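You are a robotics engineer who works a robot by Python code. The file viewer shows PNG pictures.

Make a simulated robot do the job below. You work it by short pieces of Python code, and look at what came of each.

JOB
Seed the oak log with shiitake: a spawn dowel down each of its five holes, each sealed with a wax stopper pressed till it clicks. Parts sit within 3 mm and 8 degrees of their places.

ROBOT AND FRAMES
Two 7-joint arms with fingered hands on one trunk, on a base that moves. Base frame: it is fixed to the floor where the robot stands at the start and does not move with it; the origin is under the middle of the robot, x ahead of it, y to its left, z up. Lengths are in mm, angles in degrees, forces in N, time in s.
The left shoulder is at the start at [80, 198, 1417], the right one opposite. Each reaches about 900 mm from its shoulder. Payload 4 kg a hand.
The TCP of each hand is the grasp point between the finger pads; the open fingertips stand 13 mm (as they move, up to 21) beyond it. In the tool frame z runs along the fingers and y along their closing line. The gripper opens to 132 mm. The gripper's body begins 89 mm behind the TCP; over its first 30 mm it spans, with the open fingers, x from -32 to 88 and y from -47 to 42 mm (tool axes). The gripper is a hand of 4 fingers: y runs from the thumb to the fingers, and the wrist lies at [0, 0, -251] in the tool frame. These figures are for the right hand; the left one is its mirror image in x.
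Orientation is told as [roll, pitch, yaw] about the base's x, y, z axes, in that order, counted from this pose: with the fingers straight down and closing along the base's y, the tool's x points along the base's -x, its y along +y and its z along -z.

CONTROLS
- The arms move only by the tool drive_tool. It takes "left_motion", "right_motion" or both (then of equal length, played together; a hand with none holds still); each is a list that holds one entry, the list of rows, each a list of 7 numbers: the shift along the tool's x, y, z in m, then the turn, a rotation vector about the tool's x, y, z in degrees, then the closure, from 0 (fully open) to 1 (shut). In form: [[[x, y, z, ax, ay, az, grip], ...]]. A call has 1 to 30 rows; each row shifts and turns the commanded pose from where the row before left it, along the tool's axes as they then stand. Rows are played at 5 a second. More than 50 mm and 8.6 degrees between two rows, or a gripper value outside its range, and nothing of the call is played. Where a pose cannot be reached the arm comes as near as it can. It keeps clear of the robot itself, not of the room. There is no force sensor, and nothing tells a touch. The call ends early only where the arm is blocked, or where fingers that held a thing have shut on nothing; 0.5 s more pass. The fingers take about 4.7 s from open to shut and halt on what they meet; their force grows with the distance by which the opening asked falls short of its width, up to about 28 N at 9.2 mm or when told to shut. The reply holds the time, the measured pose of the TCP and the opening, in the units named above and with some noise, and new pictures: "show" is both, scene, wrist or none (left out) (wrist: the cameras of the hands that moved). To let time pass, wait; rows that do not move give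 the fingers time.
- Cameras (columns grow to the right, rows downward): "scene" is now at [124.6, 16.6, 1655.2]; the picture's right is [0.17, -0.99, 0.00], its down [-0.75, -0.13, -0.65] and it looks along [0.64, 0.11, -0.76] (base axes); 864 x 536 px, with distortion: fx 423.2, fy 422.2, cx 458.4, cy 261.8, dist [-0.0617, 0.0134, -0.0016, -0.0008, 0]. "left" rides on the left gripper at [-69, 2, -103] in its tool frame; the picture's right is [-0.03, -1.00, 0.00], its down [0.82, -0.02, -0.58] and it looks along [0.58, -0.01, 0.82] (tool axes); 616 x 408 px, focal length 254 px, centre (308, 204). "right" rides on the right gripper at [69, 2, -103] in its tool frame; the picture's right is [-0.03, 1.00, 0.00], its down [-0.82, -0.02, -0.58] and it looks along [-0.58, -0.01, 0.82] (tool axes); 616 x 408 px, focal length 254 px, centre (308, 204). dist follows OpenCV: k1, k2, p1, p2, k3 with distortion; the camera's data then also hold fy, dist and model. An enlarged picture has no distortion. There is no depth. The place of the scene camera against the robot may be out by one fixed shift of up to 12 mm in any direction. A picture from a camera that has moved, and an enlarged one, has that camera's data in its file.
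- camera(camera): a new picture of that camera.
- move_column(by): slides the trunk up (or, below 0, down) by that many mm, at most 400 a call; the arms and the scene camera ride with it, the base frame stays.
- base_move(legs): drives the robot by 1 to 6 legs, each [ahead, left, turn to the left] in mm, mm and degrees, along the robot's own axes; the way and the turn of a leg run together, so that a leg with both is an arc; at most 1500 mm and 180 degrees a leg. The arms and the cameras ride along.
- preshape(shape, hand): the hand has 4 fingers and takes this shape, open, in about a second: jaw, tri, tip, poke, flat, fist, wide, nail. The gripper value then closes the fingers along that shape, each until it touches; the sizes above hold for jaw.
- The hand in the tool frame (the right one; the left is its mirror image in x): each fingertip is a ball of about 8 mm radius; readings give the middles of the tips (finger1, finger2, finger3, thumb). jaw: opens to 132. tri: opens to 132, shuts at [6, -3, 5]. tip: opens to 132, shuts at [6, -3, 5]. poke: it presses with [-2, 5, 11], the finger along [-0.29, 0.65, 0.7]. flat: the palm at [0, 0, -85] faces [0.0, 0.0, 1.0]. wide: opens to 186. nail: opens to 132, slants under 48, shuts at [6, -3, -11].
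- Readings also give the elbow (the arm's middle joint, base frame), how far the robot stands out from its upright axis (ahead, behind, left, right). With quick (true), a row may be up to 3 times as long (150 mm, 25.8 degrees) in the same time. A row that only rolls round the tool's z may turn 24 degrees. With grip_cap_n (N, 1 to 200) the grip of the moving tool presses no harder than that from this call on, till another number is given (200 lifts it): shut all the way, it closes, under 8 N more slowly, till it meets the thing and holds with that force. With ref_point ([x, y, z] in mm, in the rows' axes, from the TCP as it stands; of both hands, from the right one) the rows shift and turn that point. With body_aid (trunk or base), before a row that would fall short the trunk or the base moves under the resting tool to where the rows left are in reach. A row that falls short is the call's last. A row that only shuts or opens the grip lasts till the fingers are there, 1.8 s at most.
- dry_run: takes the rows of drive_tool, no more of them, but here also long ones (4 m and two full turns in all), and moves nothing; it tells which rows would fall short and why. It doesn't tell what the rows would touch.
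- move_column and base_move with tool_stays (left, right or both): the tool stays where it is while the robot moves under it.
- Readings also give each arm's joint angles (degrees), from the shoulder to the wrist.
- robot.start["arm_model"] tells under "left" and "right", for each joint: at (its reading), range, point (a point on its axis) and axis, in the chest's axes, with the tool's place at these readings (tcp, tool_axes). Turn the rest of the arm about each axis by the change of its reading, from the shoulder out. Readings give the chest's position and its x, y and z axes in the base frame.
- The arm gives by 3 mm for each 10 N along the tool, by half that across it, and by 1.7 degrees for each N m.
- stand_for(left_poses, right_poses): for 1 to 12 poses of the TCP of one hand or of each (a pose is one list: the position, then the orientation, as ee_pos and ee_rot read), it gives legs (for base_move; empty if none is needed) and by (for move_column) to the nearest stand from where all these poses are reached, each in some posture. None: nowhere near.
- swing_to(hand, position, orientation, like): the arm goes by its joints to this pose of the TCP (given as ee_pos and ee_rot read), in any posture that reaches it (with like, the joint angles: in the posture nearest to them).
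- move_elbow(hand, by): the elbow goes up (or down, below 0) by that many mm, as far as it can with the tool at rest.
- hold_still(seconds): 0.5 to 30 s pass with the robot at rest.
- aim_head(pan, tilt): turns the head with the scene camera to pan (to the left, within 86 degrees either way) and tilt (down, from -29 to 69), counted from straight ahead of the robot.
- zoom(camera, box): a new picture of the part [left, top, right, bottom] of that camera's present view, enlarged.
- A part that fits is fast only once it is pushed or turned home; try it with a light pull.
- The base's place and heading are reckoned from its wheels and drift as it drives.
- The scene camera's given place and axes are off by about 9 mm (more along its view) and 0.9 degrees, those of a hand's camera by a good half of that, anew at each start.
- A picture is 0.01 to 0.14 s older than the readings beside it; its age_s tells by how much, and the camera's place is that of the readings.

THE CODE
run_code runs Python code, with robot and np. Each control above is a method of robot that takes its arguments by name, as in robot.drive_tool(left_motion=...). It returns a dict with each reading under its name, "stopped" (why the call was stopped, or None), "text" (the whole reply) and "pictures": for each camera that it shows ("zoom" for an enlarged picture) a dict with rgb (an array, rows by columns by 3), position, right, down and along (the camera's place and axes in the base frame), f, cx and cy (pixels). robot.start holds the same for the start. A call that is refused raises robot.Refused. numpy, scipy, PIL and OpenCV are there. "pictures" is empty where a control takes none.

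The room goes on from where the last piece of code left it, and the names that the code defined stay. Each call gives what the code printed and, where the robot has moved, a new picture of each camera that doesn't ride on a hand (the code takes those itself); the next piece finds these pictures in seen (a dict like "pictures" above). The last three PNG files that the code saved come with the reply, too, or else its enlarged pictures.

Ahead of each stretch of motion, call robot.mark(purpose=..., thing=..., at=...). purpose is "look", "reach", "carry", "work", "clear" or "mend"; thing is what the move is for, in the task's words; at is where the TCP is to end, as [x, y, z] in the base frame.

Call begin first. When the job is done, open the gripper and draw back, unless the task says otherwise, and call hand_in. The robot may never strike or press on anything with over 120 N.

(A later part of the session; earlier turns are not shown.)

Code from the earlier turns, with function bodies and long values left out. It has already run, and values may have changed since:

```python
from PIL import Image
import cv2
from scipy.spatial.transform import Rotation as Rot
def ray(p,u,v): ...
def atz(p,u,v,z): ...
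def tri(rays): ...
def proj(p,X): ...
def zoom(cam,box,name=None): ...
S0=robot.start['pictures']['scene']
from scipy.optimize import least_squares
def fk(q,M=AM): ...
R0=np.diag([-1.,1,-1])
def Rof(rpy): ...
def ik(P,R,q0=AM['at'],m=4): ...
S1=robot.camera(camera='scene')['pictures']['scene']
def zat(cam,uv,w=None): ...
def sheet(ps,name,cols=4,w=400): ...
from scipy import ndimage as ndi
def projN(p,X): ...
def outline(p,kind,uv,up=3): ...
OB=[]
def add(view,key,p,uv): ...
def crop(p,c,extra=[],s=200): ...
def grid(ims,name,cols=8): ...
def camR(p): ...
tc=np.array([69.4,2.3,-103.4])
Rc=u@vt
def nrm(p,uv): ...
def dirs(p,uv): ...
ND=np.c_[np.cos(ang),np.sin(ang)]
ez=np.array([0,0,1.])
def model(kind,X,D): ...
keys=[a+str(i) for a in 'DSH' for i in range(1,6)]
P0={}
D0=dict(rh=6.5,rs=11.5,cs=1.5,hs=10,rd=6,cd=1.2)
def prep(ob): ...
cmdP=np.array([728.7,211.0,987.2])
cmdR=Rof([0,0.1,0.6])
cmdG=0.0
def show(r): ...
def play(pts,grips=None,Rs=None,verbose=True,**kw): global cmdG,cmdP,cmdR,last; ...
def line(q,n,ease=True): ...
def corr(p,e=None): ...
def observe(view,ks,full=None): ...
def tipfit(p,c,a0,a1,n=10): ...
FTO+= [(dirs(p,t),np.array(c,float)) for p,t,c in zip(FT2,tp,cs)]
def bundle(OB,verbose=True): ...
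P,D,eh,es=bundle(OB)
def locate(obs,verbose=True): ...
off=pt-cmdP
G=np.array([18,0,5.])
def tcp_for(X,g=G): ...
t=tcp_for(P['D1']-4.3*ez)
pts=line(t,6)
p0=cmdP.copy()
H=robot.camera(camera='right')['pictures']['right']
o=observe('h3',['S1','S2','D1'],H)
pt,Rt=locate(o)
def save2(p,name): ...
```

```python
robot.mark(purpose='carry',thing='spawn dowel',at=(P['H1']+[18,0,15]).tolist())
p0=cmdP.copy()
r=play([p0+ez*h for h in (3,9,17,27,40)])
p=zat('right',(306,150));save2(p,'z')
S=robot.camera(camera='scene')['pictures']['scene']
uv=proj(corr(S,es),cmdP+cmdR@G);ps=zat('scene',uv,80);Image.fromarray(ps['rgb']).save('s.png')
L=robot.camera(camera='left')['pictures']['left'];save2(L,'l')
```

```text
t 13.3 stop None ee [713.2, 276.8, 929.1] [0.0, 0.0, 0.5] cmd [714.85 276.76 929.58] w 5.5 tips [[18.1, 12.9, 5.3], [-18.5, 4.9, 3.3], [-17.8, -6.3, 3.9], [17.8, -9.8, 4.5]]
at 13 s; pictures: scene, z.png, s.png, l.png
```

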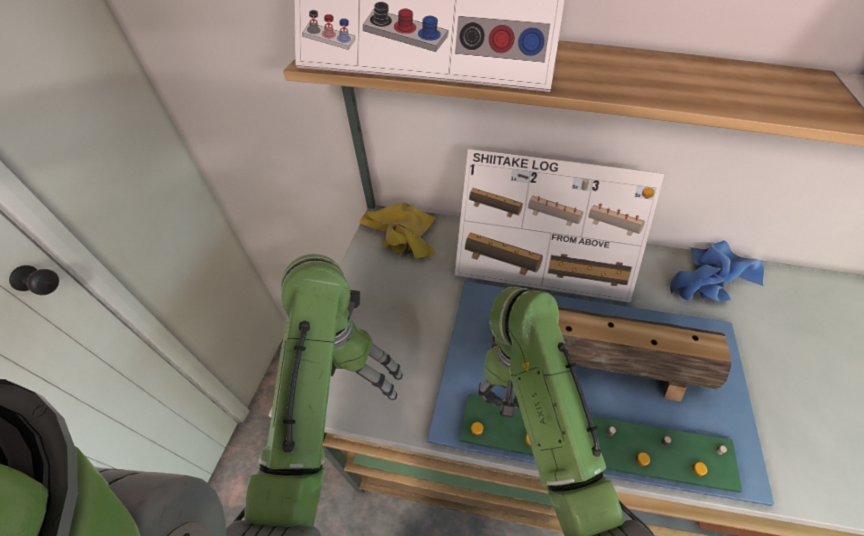

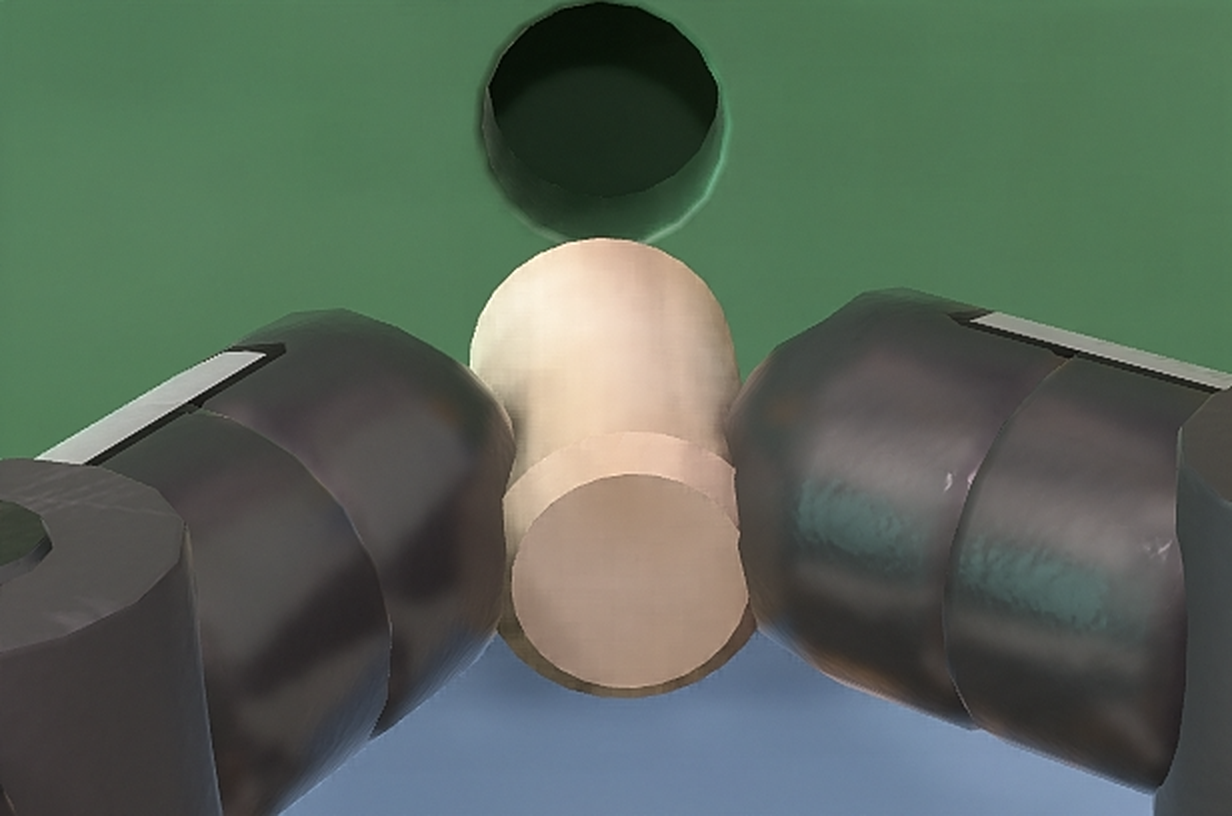

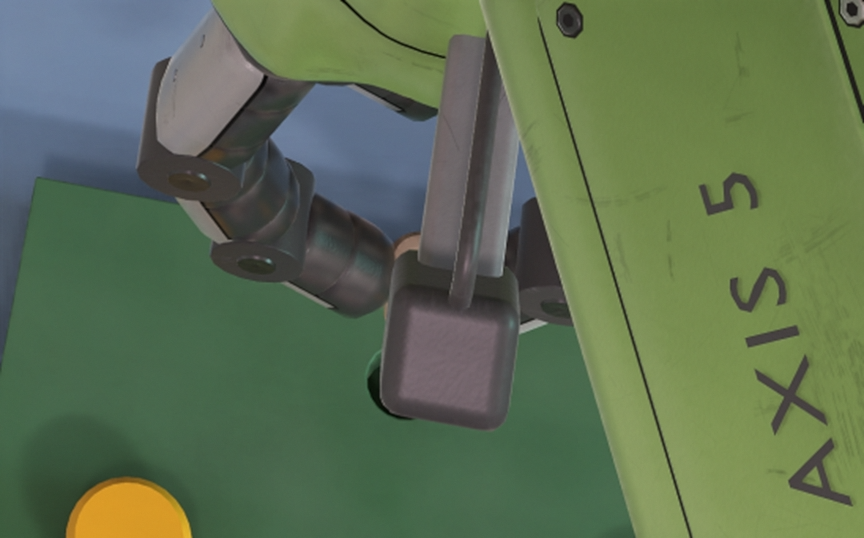

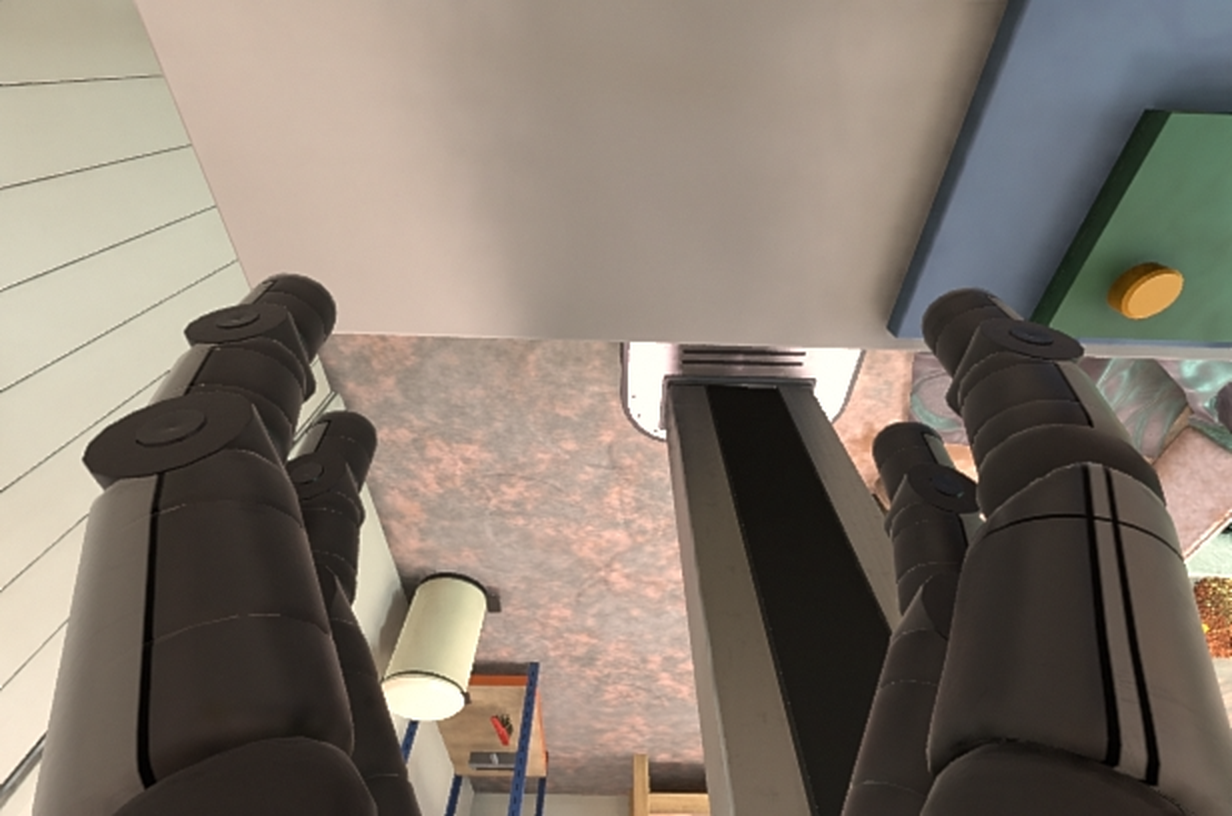

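```python
def toolcam(p):
    R=Rc@Rot.from_rotvec(np.radians(eh[3:])).as_matrix();q=dict(p);q['position']=tc+Rc@eh[:3];q['right'],q['down'],q['along']=R.T;return q
def arc(X,R,r,d,a0,a1,n):
    a=np.radians(np.linspace(a0,a1,n));return X+np.c_[r*np.cos(a),r*np.sin(a),d+0*a]@R.T
def edgefit(q,curves,x0,prior,wins=(14,7,4,3),name=None):
    im=cv2.GaussianBlur(q['rgb'].astype(np.float32),(0,0),1.0);x=np.array(x0,float)
    for w in wins:
        E=[];N=[];Wt=[]
        for c in curves(x):
            uv=projN(q,c);t=np.gradient(uv,axis=0,edge_order=2);n=np.c_[t[:,1],-t[:,0]];n/=np.linalg.norm(n,axis=1)[:,None]
            s=np.linspace(-w,w,8*w+1);pp=uv[:,None]+n[:,None]*s[None,:,None]
            v=np.stack([ndi.map_coordinates(im[...,j],[pp[...,1]-.5,pp[...,0]-.5],order=3,mode='nearest') for j in range(3)],-1)
            g=np.linalg.norm(np.gradient(v,axis=1),axis=2)*4;i=np.argmax(g*np.exp(-(s/w)**2*.5),1);ii=np.arange(len(i))
            E.append(pp[ii,i]);N.append(n);Wt.append(np.clip(g[ii,i]/5,0,1))
        E=np.vstack(E);N=np.vstack(N);Wt=np.concatenate(Wt)
        f=lambda x:np.r_[((projN(q,np.vstack(curves(x)))-E)*N).sum(1)*Wt,prior(x)]
        s_=least_squares(f,x,loss='cauchy',f_scale=max(w/5,.6));x=s_.x
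    if name:
        o=cv2.resize(q['rgb'],None,fx=2,fy=2,interpolation=cv2.INTER_CUBIC)
        for e in projN(q,np.vstack(curves(x))): cv2.circle(o,tuple(np.round(e*2-.5).astype(int)),2,(255,0,0),-1)
        Image.fromarray(o).save(name+'.png')
    return x,float(np.median(np.abs(s_.fun[:len(E)])))
def Rtl(x): return Rot.from_rotvec(np.radians([x[3],x[4],0])).as_matrix()
def dcur(x):
    R=Rtl(x);X=x[:3];r=D['rd'];c=D['cd']
    return [arc(X,R,r-c,0,-85,50,24),arc(X,R,r-c,0,125,255,24),arc(X,R,r,c,-45,40,14),arc(X,R,r,x[5]-c,-80,80,30)]
# rack hole: rim and floor
qw=corr(p)
xr,e=edgefit(qw,lambda x:[arc(np.r_[x[:2],873.9],np.eye(3),x[2],0,35,325,50),arc(np.r_[x[:2],873.9],np.eye(3),x[2],-x[3],-65,65,25)],[*atz(qw,303,62,873.9)[:2],6.6,9.5],lambda x:[],name='a');print('rack hole',xr,e)
q=toolcam(p);X0=atz(q,630/2,580/2,1.3)
for Lp,sd in [(24,3),(24,.1)]:
    x,e=edgefit(q,dcur,[*X0,3,0,24],lambda x:[(x[5]-Lp)/sd,(x[2]-1.3)/1],name='b');print(x,e,'bottom',x[:3]+Rtl(x)@[0,0,x[5]])
```

```text
rack hole [696.99 276.35   6.68   7.79] 0.2601651419467395
[16.27  1.6   1.16  3.78  1.74 22.25] 0.032736576620493854 bottom [16.95  0.13 23.35]
[16.21  1.59  1.3   3.78  1.48 22.51] 0.11664234472990956 bottom [16.79  0.11 23.76]
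at 13 s; pictures: a.png, b.png
```

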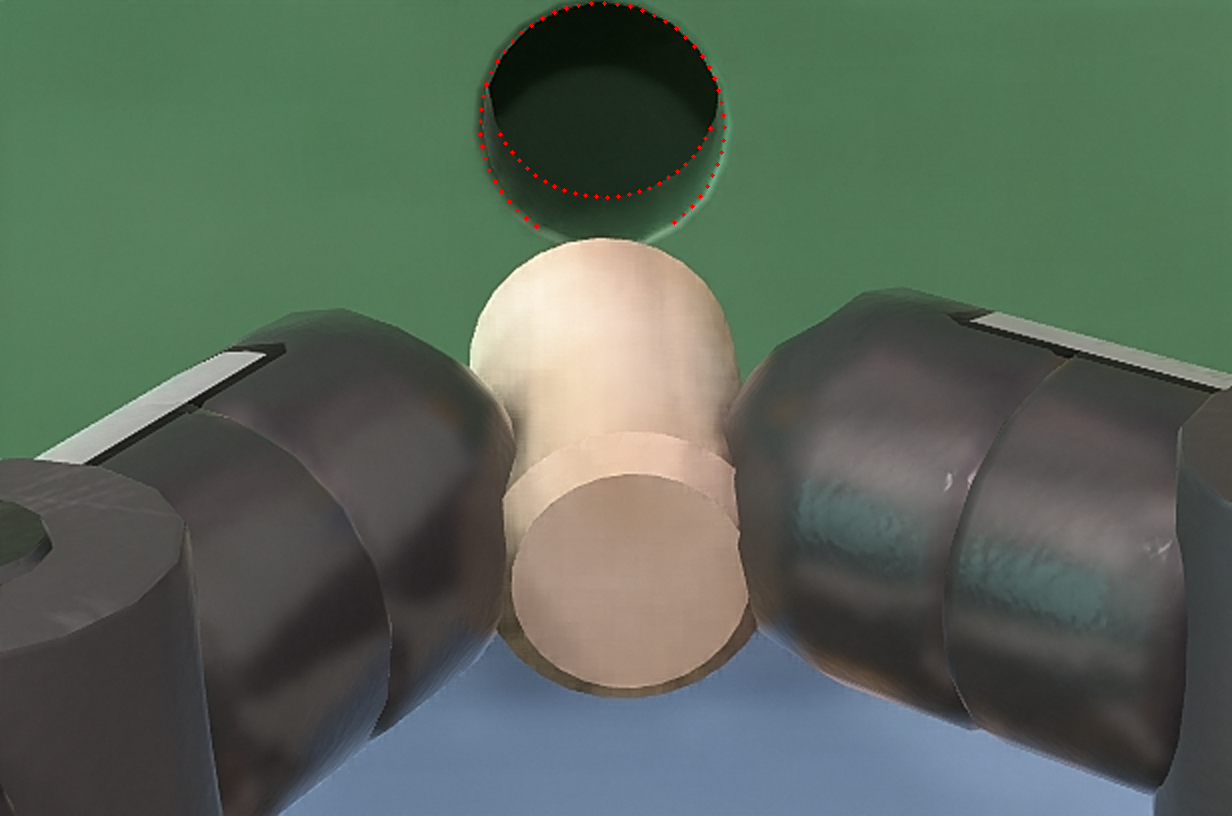

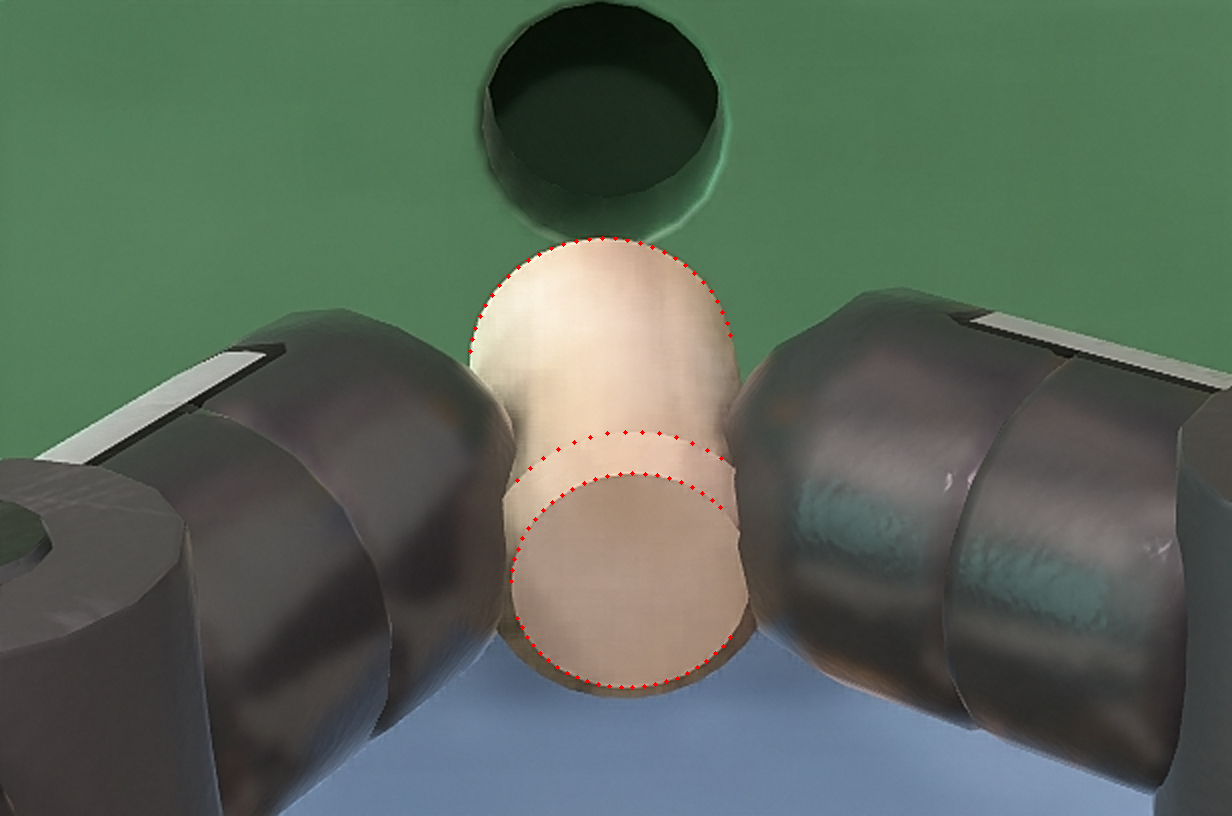

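```python
LD=22.2
def fit_dowel(name='b'):
    p=zat('right',(306,150));q=toolcam(p);best=None
    for y0,tx in [(1.5,3.5),(0,0),(-1.5,-3.5),(1.5,0)]:
        for x0,ty in [(16.5,1.5),(18,0),(19.3,-2)]:
            x,e=edgefit(q,dcur,[x0,y0,1,tx,ty,LD],lambda x:[(x[5]-LD)/.1,(x[2]-1)/3],wins=(14,6,3))
            if best is None or e<best[1]: best=(x,e)
            if e<0.08: break
        if e<0.08: break
    x,e=edgefit(q,dcur,best[0],lambda x:[(x[5]-LD)/.1,(x[2]-1)/3],wins=(4,3),name=name)
    b=x[:3]+Rtl(x)@[0,0,x[5]];print('dowel',x,'err',round(e,2),'bottom',b);return b,Rtl(x)[:,2],e
RB=Rof([0,0.1,0.6])
def plumb(ax):
    v=np.cross(ax,ez);return RB@Rot.from_rotvec(v/max(np.linalg.norm(v),1e-9)*np.arcsin(np.linalg.norm(v))).as_matrix()
def slerp(R1,n):
    v=Rot.from_matrix(cmdR.T@R1).as_rotvec();return [cmdR@Rot.from_rotvec(v*(i+1)/n).as_matrix() for i in range(n)]
def bez(ctrl,n):
    from math import comb
    c=np.array([cmdP]+list(ctrl),float);m=len(c)-1;t=np.linspace(0,1,400)[:,None]
    B=sum(comb(m,i)*t**i*(1-t)**(m-i)*c[i] for i in range(m+1));s=np.r_[0,np.cumsum(np.linalg.norm(np.diff(B,axis=0),axis=1))]
    u=np.arange(1,n+1)/n;u=(0.75*(1-np.cos(np.pi*u))/2+0.25*u)*s[-1]
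    return [np.array([np.interp(a,s,B[:,j]) for j in range(3)]) for a in u]
def dry(pts,Rs):
    rows=[];p=cmdP.copy();R=cmdR.copy()
    for q,Rn in zip(pts,Rs):
        rows.append([*map(float,R.T@(q-p)/1000),*map(float,Rot.from_matrix(R.T@Rn).as_rotvec(degrees=True)),cmdG]);p=q;R=Rn
    return robot.dry_run(right_motion=[rows])['text']
b,ax,e=fit_dowel()
R1=plumb(ax);print(R1@ax)
t=P['H1']+30*ez-R1@b-off
pts=bez([np.r_[cmdP[:2],t[2]+10],np.r_[cmdP[0]+30,cmdP[1],t[2]+25],t],11);Rs=slerp(R1,11)
print(np.array(pts));print(dry(pts,Rs))
```

```text
dowel [16.28  1.6   1.15  3.78  1.8  22.2 ] err 0.05 bottom [16.98  0.13 23.29]
[-0. -0. -1.]
[[ 714.93  276.76  939.  ]
 [ 715.61  276.74  955.66]
 [ 718.26  276.64  978.52]
 [ 726.63  276.1  1005.09]
 [ 747.81  274.19 1027.13]
 [ 778.46  270.8  1035.55]
 [ 809.31  266.98 1035.85]
 [ 836.91  263.33 1033.26]
 [ 859.5   260.22 1030.07]
 [ 875.8   257.92 1027.4 ]
 [ 884.99  256.6  1025.79]]
every row is in reach
right fingertips at the last pose, as now bent (base frame): [[866.0, 270.0, 1021.0], [902.0, 262.0, 1023.0], [902.0, 251.0, 1022.0], [867.0, 247.0, 1020.0]]
at 13 s; pictures: scene, b.png
```

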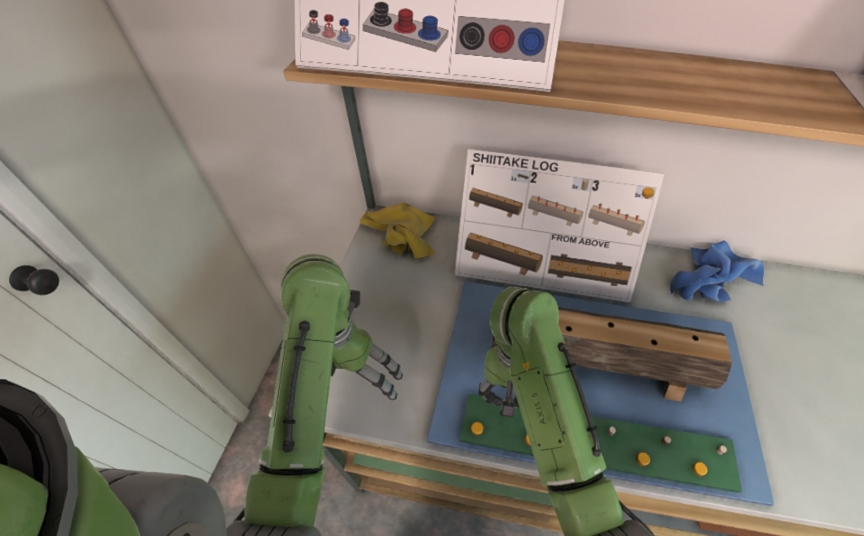

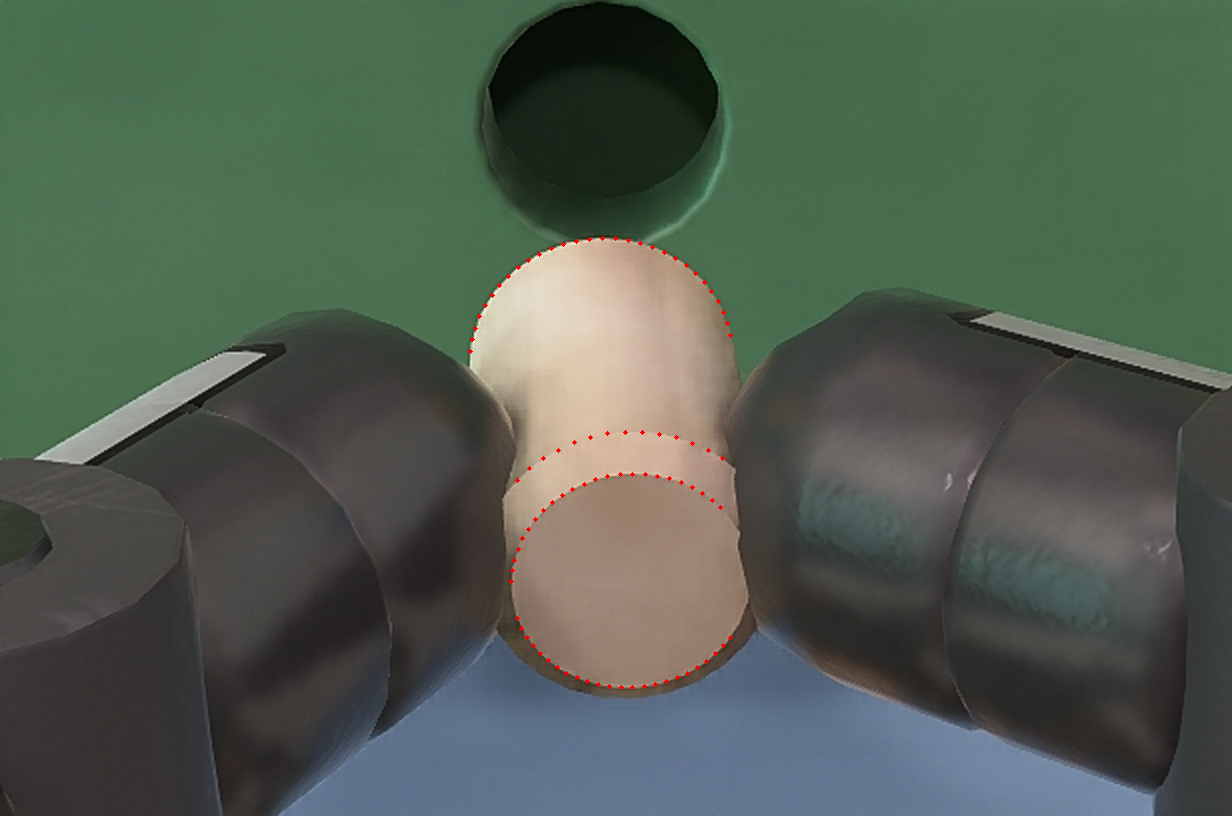

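```python
sh=tri([ray(corr(S0,es),213,12),ray(corr(S1,es),285,78)]);print('shelf',sh);assert sh[0][0]>985
r=play(pts,Rs=Rs)
H=robot.camera(camera='right')['pictures']['right'];save2(H,'h')
o=observe('h4',['H1','H2','H3'],H);grid([crop(x[2],x[3]) for x in o],'a',5)
b,ax,e=fit_dowel()
pt,Rt=locate(o);print('bottom - hole',pt+Rt@b-P['H1'],'axis',Rt@ax)
```

```text
shelf (array([1004.78,  720.63, 1329.74]), [0.9528766721579691, 0.95287667215772])
t 15.8 stop None ee [883.7, 255.5, 1024.5] [3.7, -1.5, 0.6] cmd [ 884.99  256.6  1025.79] w 5.5 tips [[18.1, 12.9, 5.3], [-18.5, 4.9, 3.3], [-17.8, -6.3, 3.9], [17.8, -9.8, 4.5]]
dowel [16.28  1.59  1.15  3.59  1.77 22.2 ] err 0.03 bottom [16.96  0.21 23.3 ]
loc ['H1', 'H2', 'H3'] tool [ 883.35  255.7  1024.33] -cmd [-1.64 -0.9  -1.46] rot [ 3.56 -1.49  0.75] rms 0.94
bottom - hole [-0.86 -0.61 29.21] axis [-0. -0. -1.]
at 16 s; pictures: scene, h.png, a.png, b.png
```

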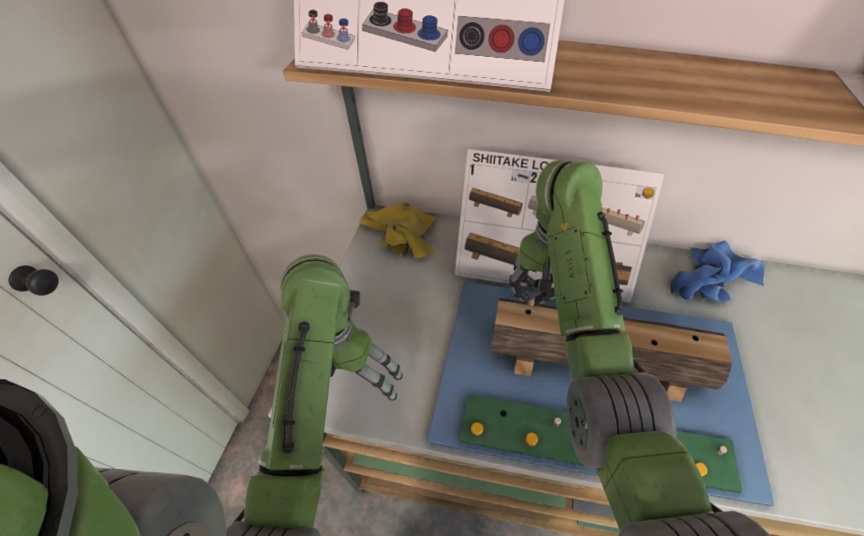

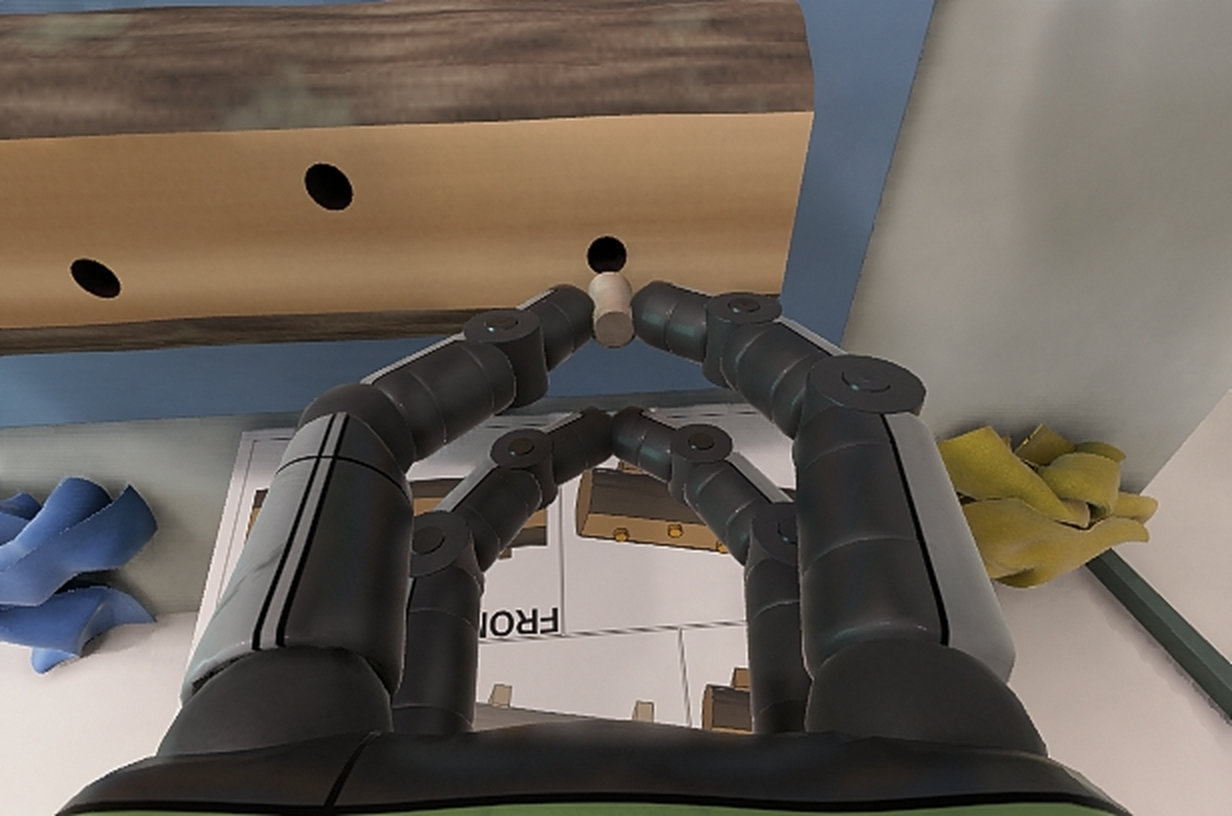

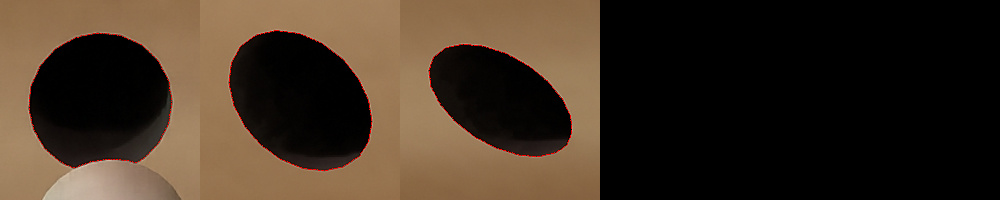

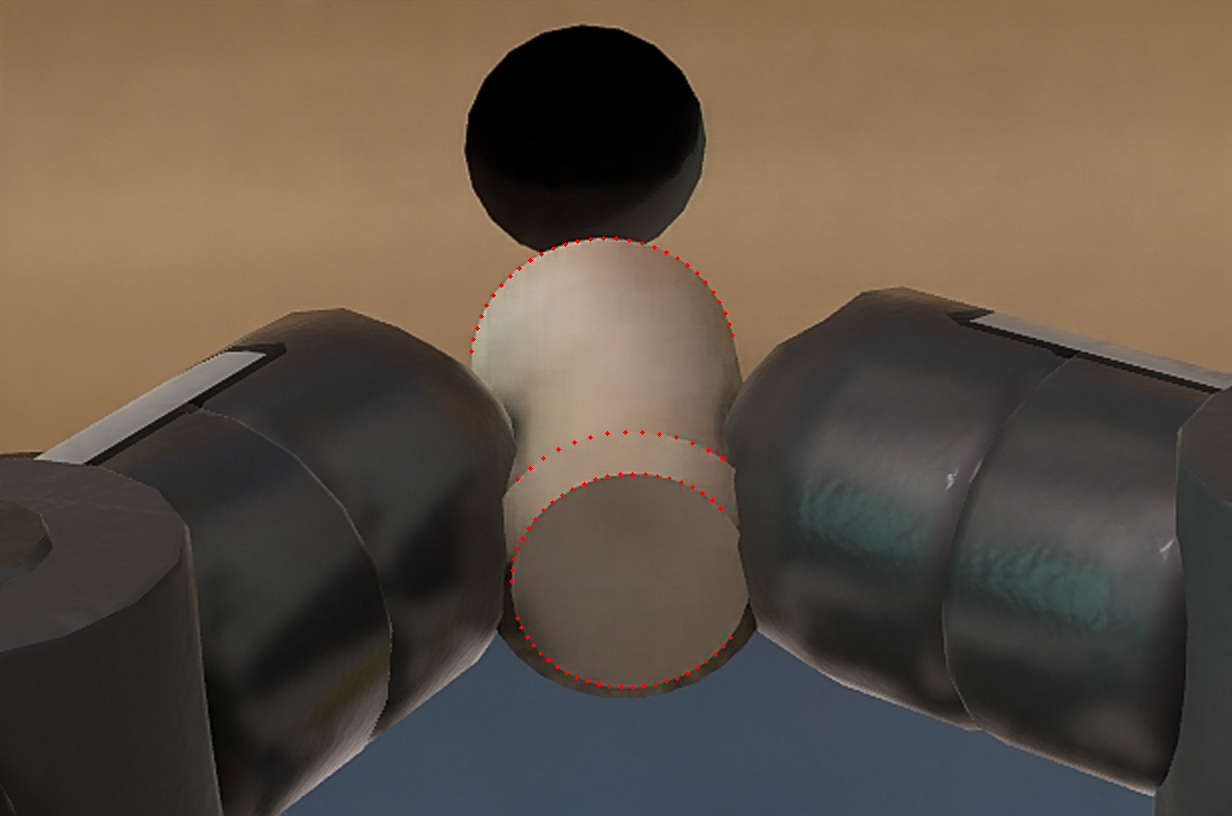

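```python
PART={('h4','H1'):130}
def prep(ob):
    v,k,p,c=ob;n=nrm(p,c);nd=ND
    if k[0]=='D':
        a=projN(p,P[k])-projN(p,P[k]-10*ez);a0=np.arctan2(a[1],a[0]);an=a0+np.radians(np.linspace(-65,65,7));nd=np.c_[np.cos(an),np.sin(an)]
    if (v,k) in PART:
        an=np.radians(-90+np.linspace(-1,1,13)*PART[v,k]);nd=np.c_[np.cos(an),np.sin(an)]
    return v,k,p['position'].copy(),camR(p),p['f'],nd,(n@nd.T).max(0)
P,D,eh,es=bundle(OB)
b,ax,e=fit_dowel(None)
pt,Rt=locate(o);d=pt+Rt@b-P['H1'];print('bottom - hole',d)
t=cmdP-d+4*ez
r=play(line(t,5))
def rimfit(k,hgt,b,a=75,name='b',rr=None):
    "hole centre against the part's lower end, from the visible arc of the rim; hgt: the height of that end over the log"
    p=zat('right',(306,150));q=toolcam(p);Rw=cmdR.T@R0
    cur=lambda x:[arc(b+cmdR.T@np.r_[x[:2],-hgt],Rw,D['rh'],0,-a,a,40)]
    x,e=edgefit(q,cur,[0,0],lambda x:[],wins=(12,6,3),name=name);print('hole - end',x,'err',round(e,2));return x
H=robot.camera(camera='right')['pictures']['right']
o=observe('h5',['H2','H3'],H);pt,Rt=locate(o);d=pt+Rt@b-P['H1'];print('bottom - hole',d)
x=rimfit('H1',d[2],b)
```

```text
{'D1': [695.98, 276.1, 888.16], 'D2': [696.0, 176.07, 888.16], 'D3': [696.17, 76.03, 888.16], 'D4': [695.9, -24.07, 888.16], 'D5': [695.81, -124.06, 888.16], 'S1': [656.18, 320.13, 883.59], 'S2': [656.05, 220.06, 883.59], 'S3': [655.93, 120.04, 883.59], 'S4': [655.82, 20.02, 883.59], 'S5': [655.74, -79.9, 883.59], 'H1': [867.9, 257.79, 971.32], 'H2': [843.86, 177.85, 971.32], 'H3': [867.76, 97.83, 971.32], 'H4': [843.78, 17.71, 971.32], 'H5': [867.93, -62.49, 971.32]}
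{'rh': 6.49, 'rs': 11.06, 'cs': 1.55, 'hs': 9.51, 'rd': 6.06, 'cd': 1.22}
eh [ 1.74  1.85 -7.   -0.04 -0.4   0.52] es [  4.64   0.91 -16.21  -0.22  -0.08  -0.65] od [-0.19 -2.21 -0.13]
[]
{'h0': [0.32, -0.0, -0.28, -0.01, 0.02, -0.02], 'h1': [0.14, 0.18, -0.96, 0.01, 0.0, 0.02], 'h2': [-0.45, -0.27, 0.91, -0.0, -0.04, -0.06], 'h3': [0.43, 0.53, 0.29, -0.0, -0.02, 0.05], 'h4': [-0.39, -0.38, -0.05, 0.0, 0.02, -0.0], 's0': [-0.32, -0.01, 0.06, 0.03, 0.03, 0.01], 's1': [0.26, -0.04, 0.0, -0.04, -0.03, 0.01]}
dowel [16.25  1.58  1.21  3.59  1.77 22.2 ] err 0.04 bottom [16.93  0.19 23.36]
loc ['H1', 'H2', 'H3'] tool [ 883.49  255.74 1024.12] -cmd [-1.5  -0.86 -1.67] rot [ 3.56 -1.39  0.72] rms 0.3
bottom - hole [-0.79 -0.61 29.1 ]
t 17.2 stop None ee [885.4, 256.7, 999.4] [3.6, -1.6, 0.6] cmd [ 885.78  257.21 1000.69] w 5.5 tips [[18.1, 12.9, 5.3], [-18.5, 4.9, 3.3], [-17.8, -6.3, 3.9], [17.8, -9.8, 4.5]]
loc ['H2'] tool [885.27 256.94 999.12] -cmd [-0.51 -0.28 -1.57] rot [ 3.64 -1.59  0.65] rms 0.24
bottom - hole [1.07 0.63 4.04]
hole - end [-1.03 -1.03] err 0.23
at 17 s; pictures: scene, b.png
```

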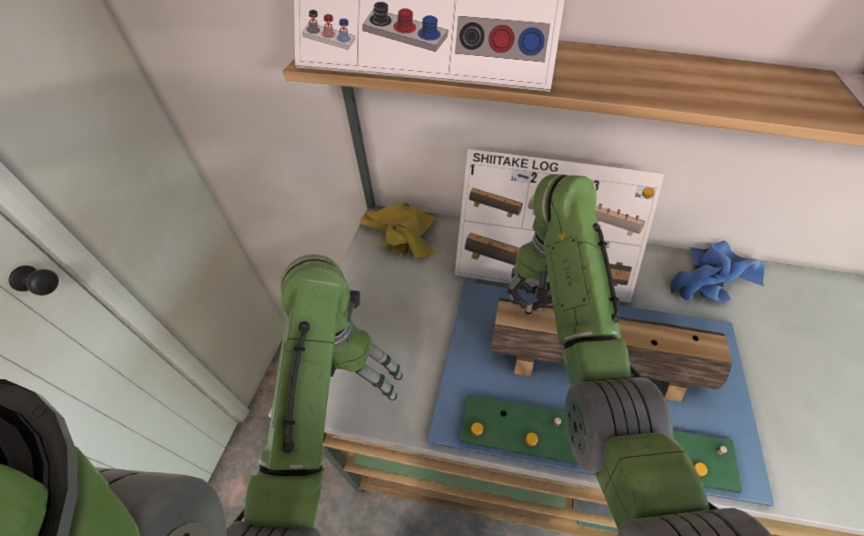

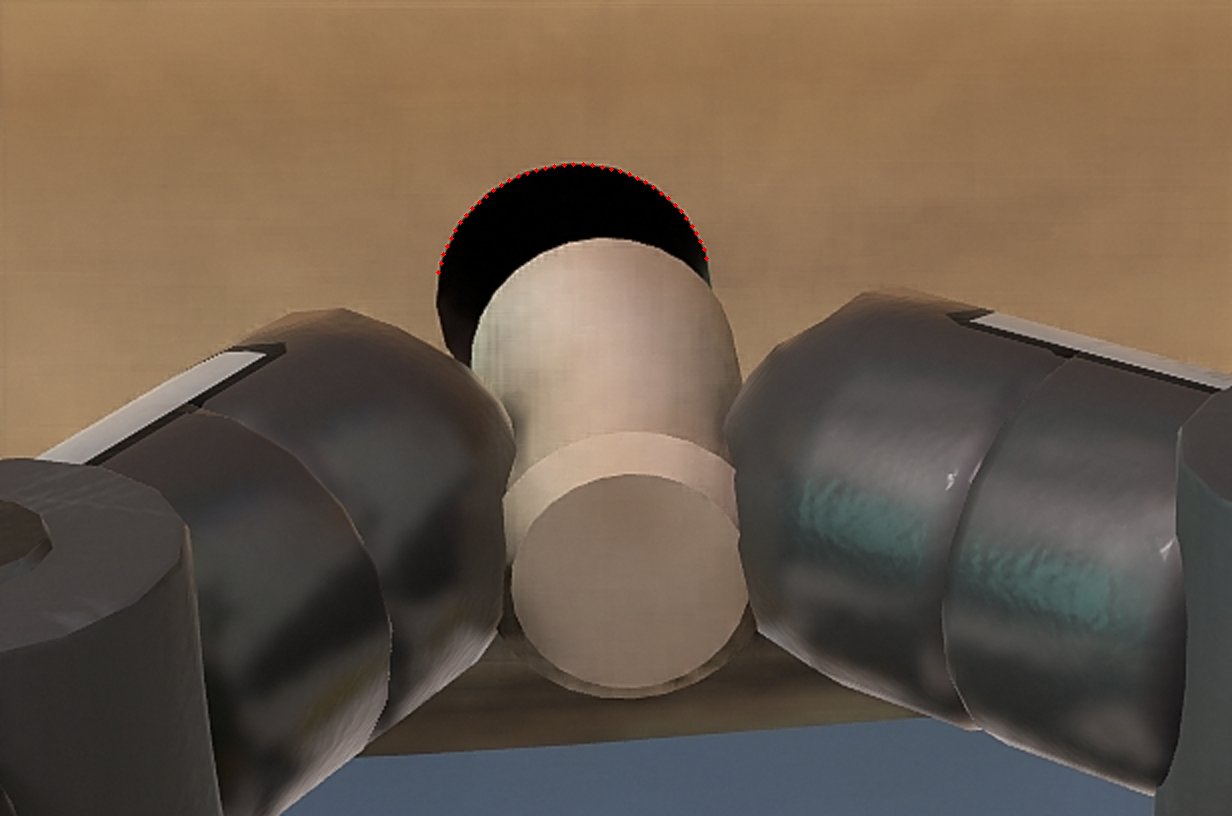

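```python
robot.mark(purpose='carry',thing='spawn dowel',at=(cmdP+[-1,-1,-12]).tolist())
p0=cmdP.copy()
r=play([p0+[-1,-0.9,-2],p0+[-1,-0.9,-4]])
o=observe('h6',['H2']);pt,Rt=locate(o);d=pt+Rt@b-P['H1'];print('bottom - hole',d)
x=rimfit('H1',d[2],b)
```

```text
t 18.1 stop None ee [884.5, 255.1, 995.6] [3.6, -1.6, 0.6] cmd [884.78 256.31 996.69] w 5.5 tips [[18.1, 12.9, 5.3], [-18.5, 4.9, 3.3], [-17.8, -6.3, 3.9], [17.8, -9.8, 4.5]]
loc ['H2'] tool [883.46 255.68 995.79] -cmd [-1.32 -0.64 -0.9 ] rot [ 3.64 -1.59  0.77] rms 0.28
bottom - hole [-0.74 -0.66  0.71]
hole - end [0.73 0.52] err 0.94
at 18 s; pictures: scene, b.png
```

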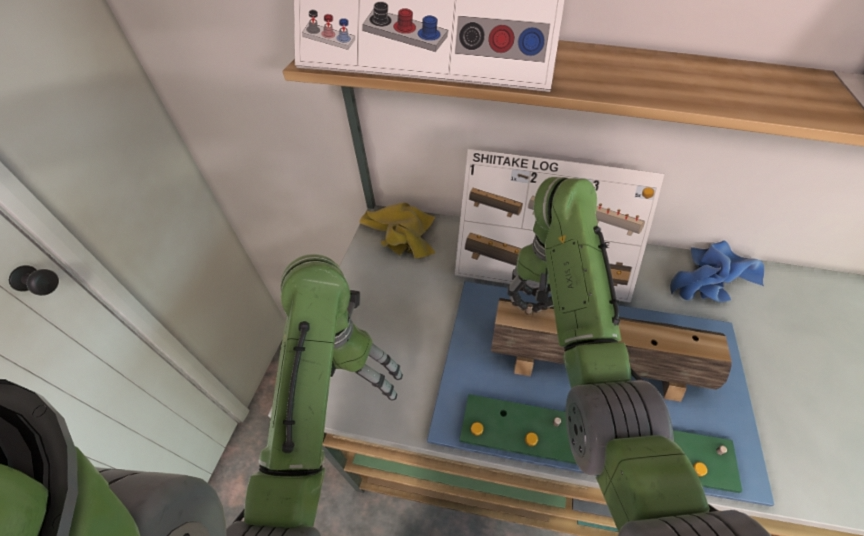

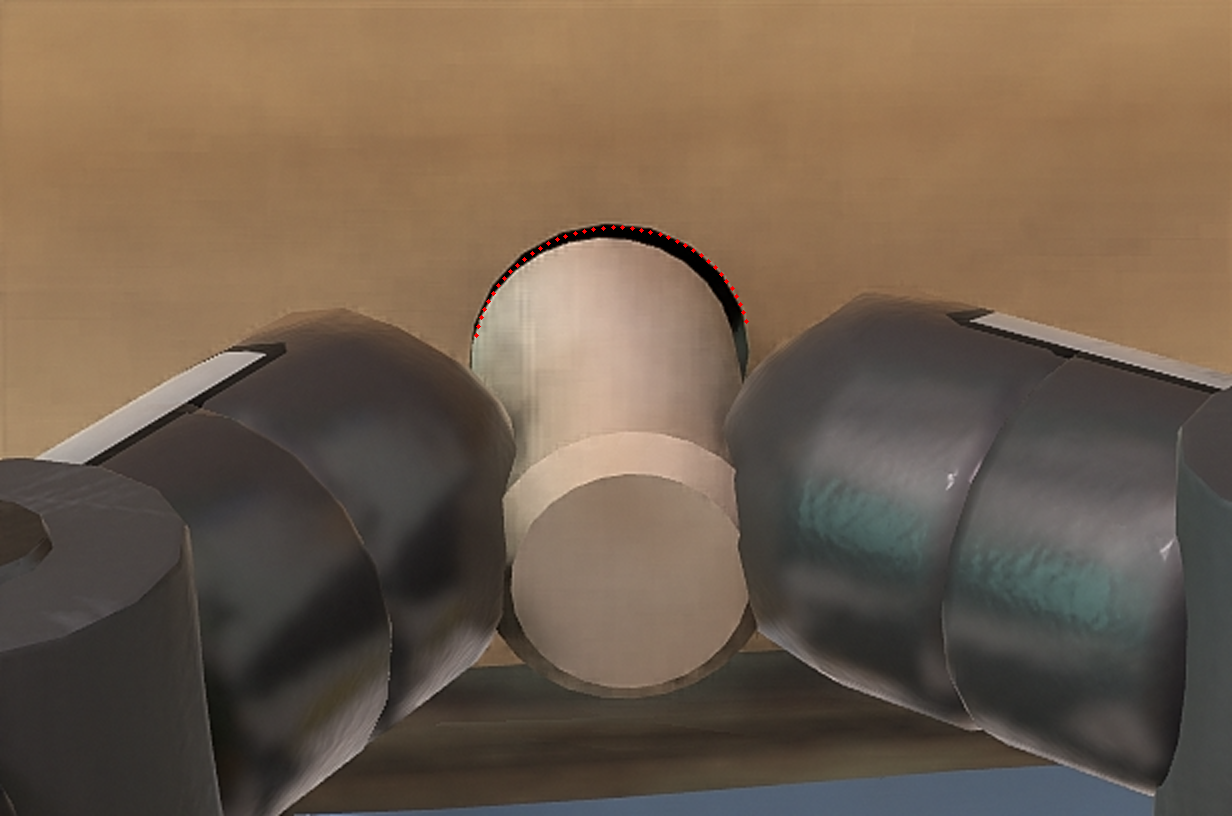

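```python
p0=cmdP.copy()
r=play([p0+[.35,.3,-h] for h in (2,4.5,7,9)])
o=observe('h7',['H2']);pt,Rt=locate(o);d=pt+Rt@b-P['H1'];print('bottom - hole',d)
save2(zat('right',(306,150)),'z')
```

```text
t 19.1 stop None ee [885.2, 257.5, 988.2] [3.6, -1.6, 0.7] cmd [885.13 256.61 987.69] w 4.7 tips [[18.1, 12.9, 5.3], [-18.5, 4.9, 3.3], [-17.8, -6.3, 3.9], [17.8, -9.8, 4.5]]
loc ['H2'] tool [884.65 256.13 986.89] -cmd [-0.48 -0.48 -0.8 ] rot [ 3.6  -1.61  0.68] rms 0.27
bottom - hole [ 0.46 -0.2  -8.19]
at 19 s; pictures: scene, z.png
```

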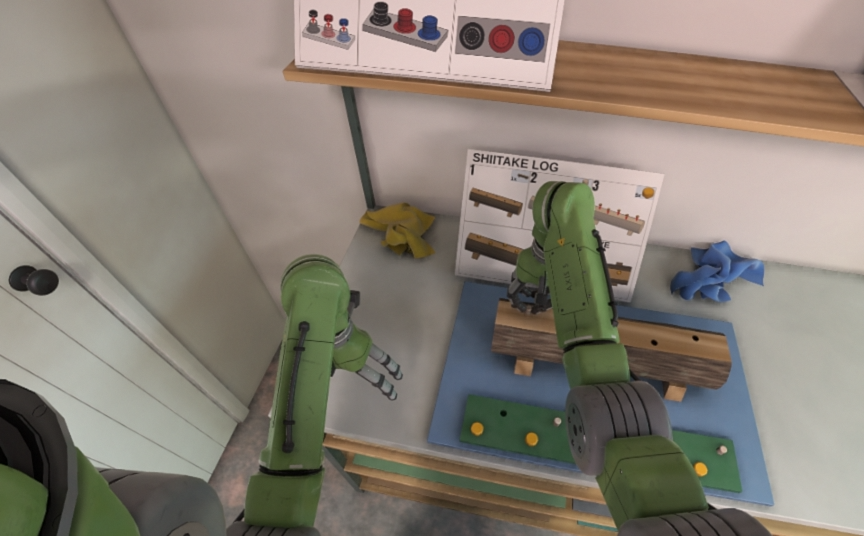

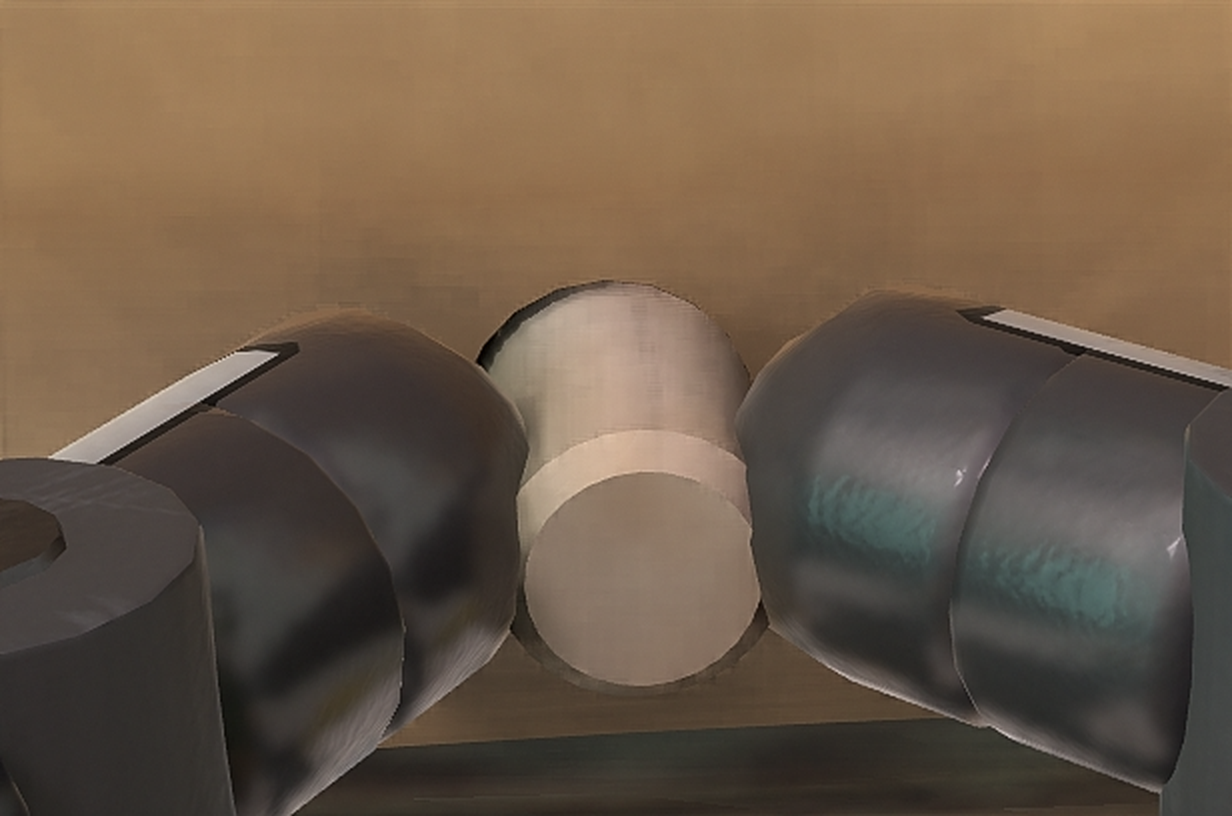

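```python
robot.mark(purpose='clear',thing='spawn dowel',at=cmdP.tolist())
r=play([cmdP.copy()],grips=0.81)
p=zat('right',(306,150));save2(p,'z')
```

```text
t 20.3 stop None ee [885.2, 257.5, 988.4] [3.6, -1.6, 0.6] cmd [885.13 256.61 987.69] w 24.4 tips [[17.6, 21.1, 5.4], [-17.7, 19.0, 4.9], [-18.0, -19.6, 5.2], [17.6, -19.8, 5.1]]
at 20 s; pictures: scene, z.png
```

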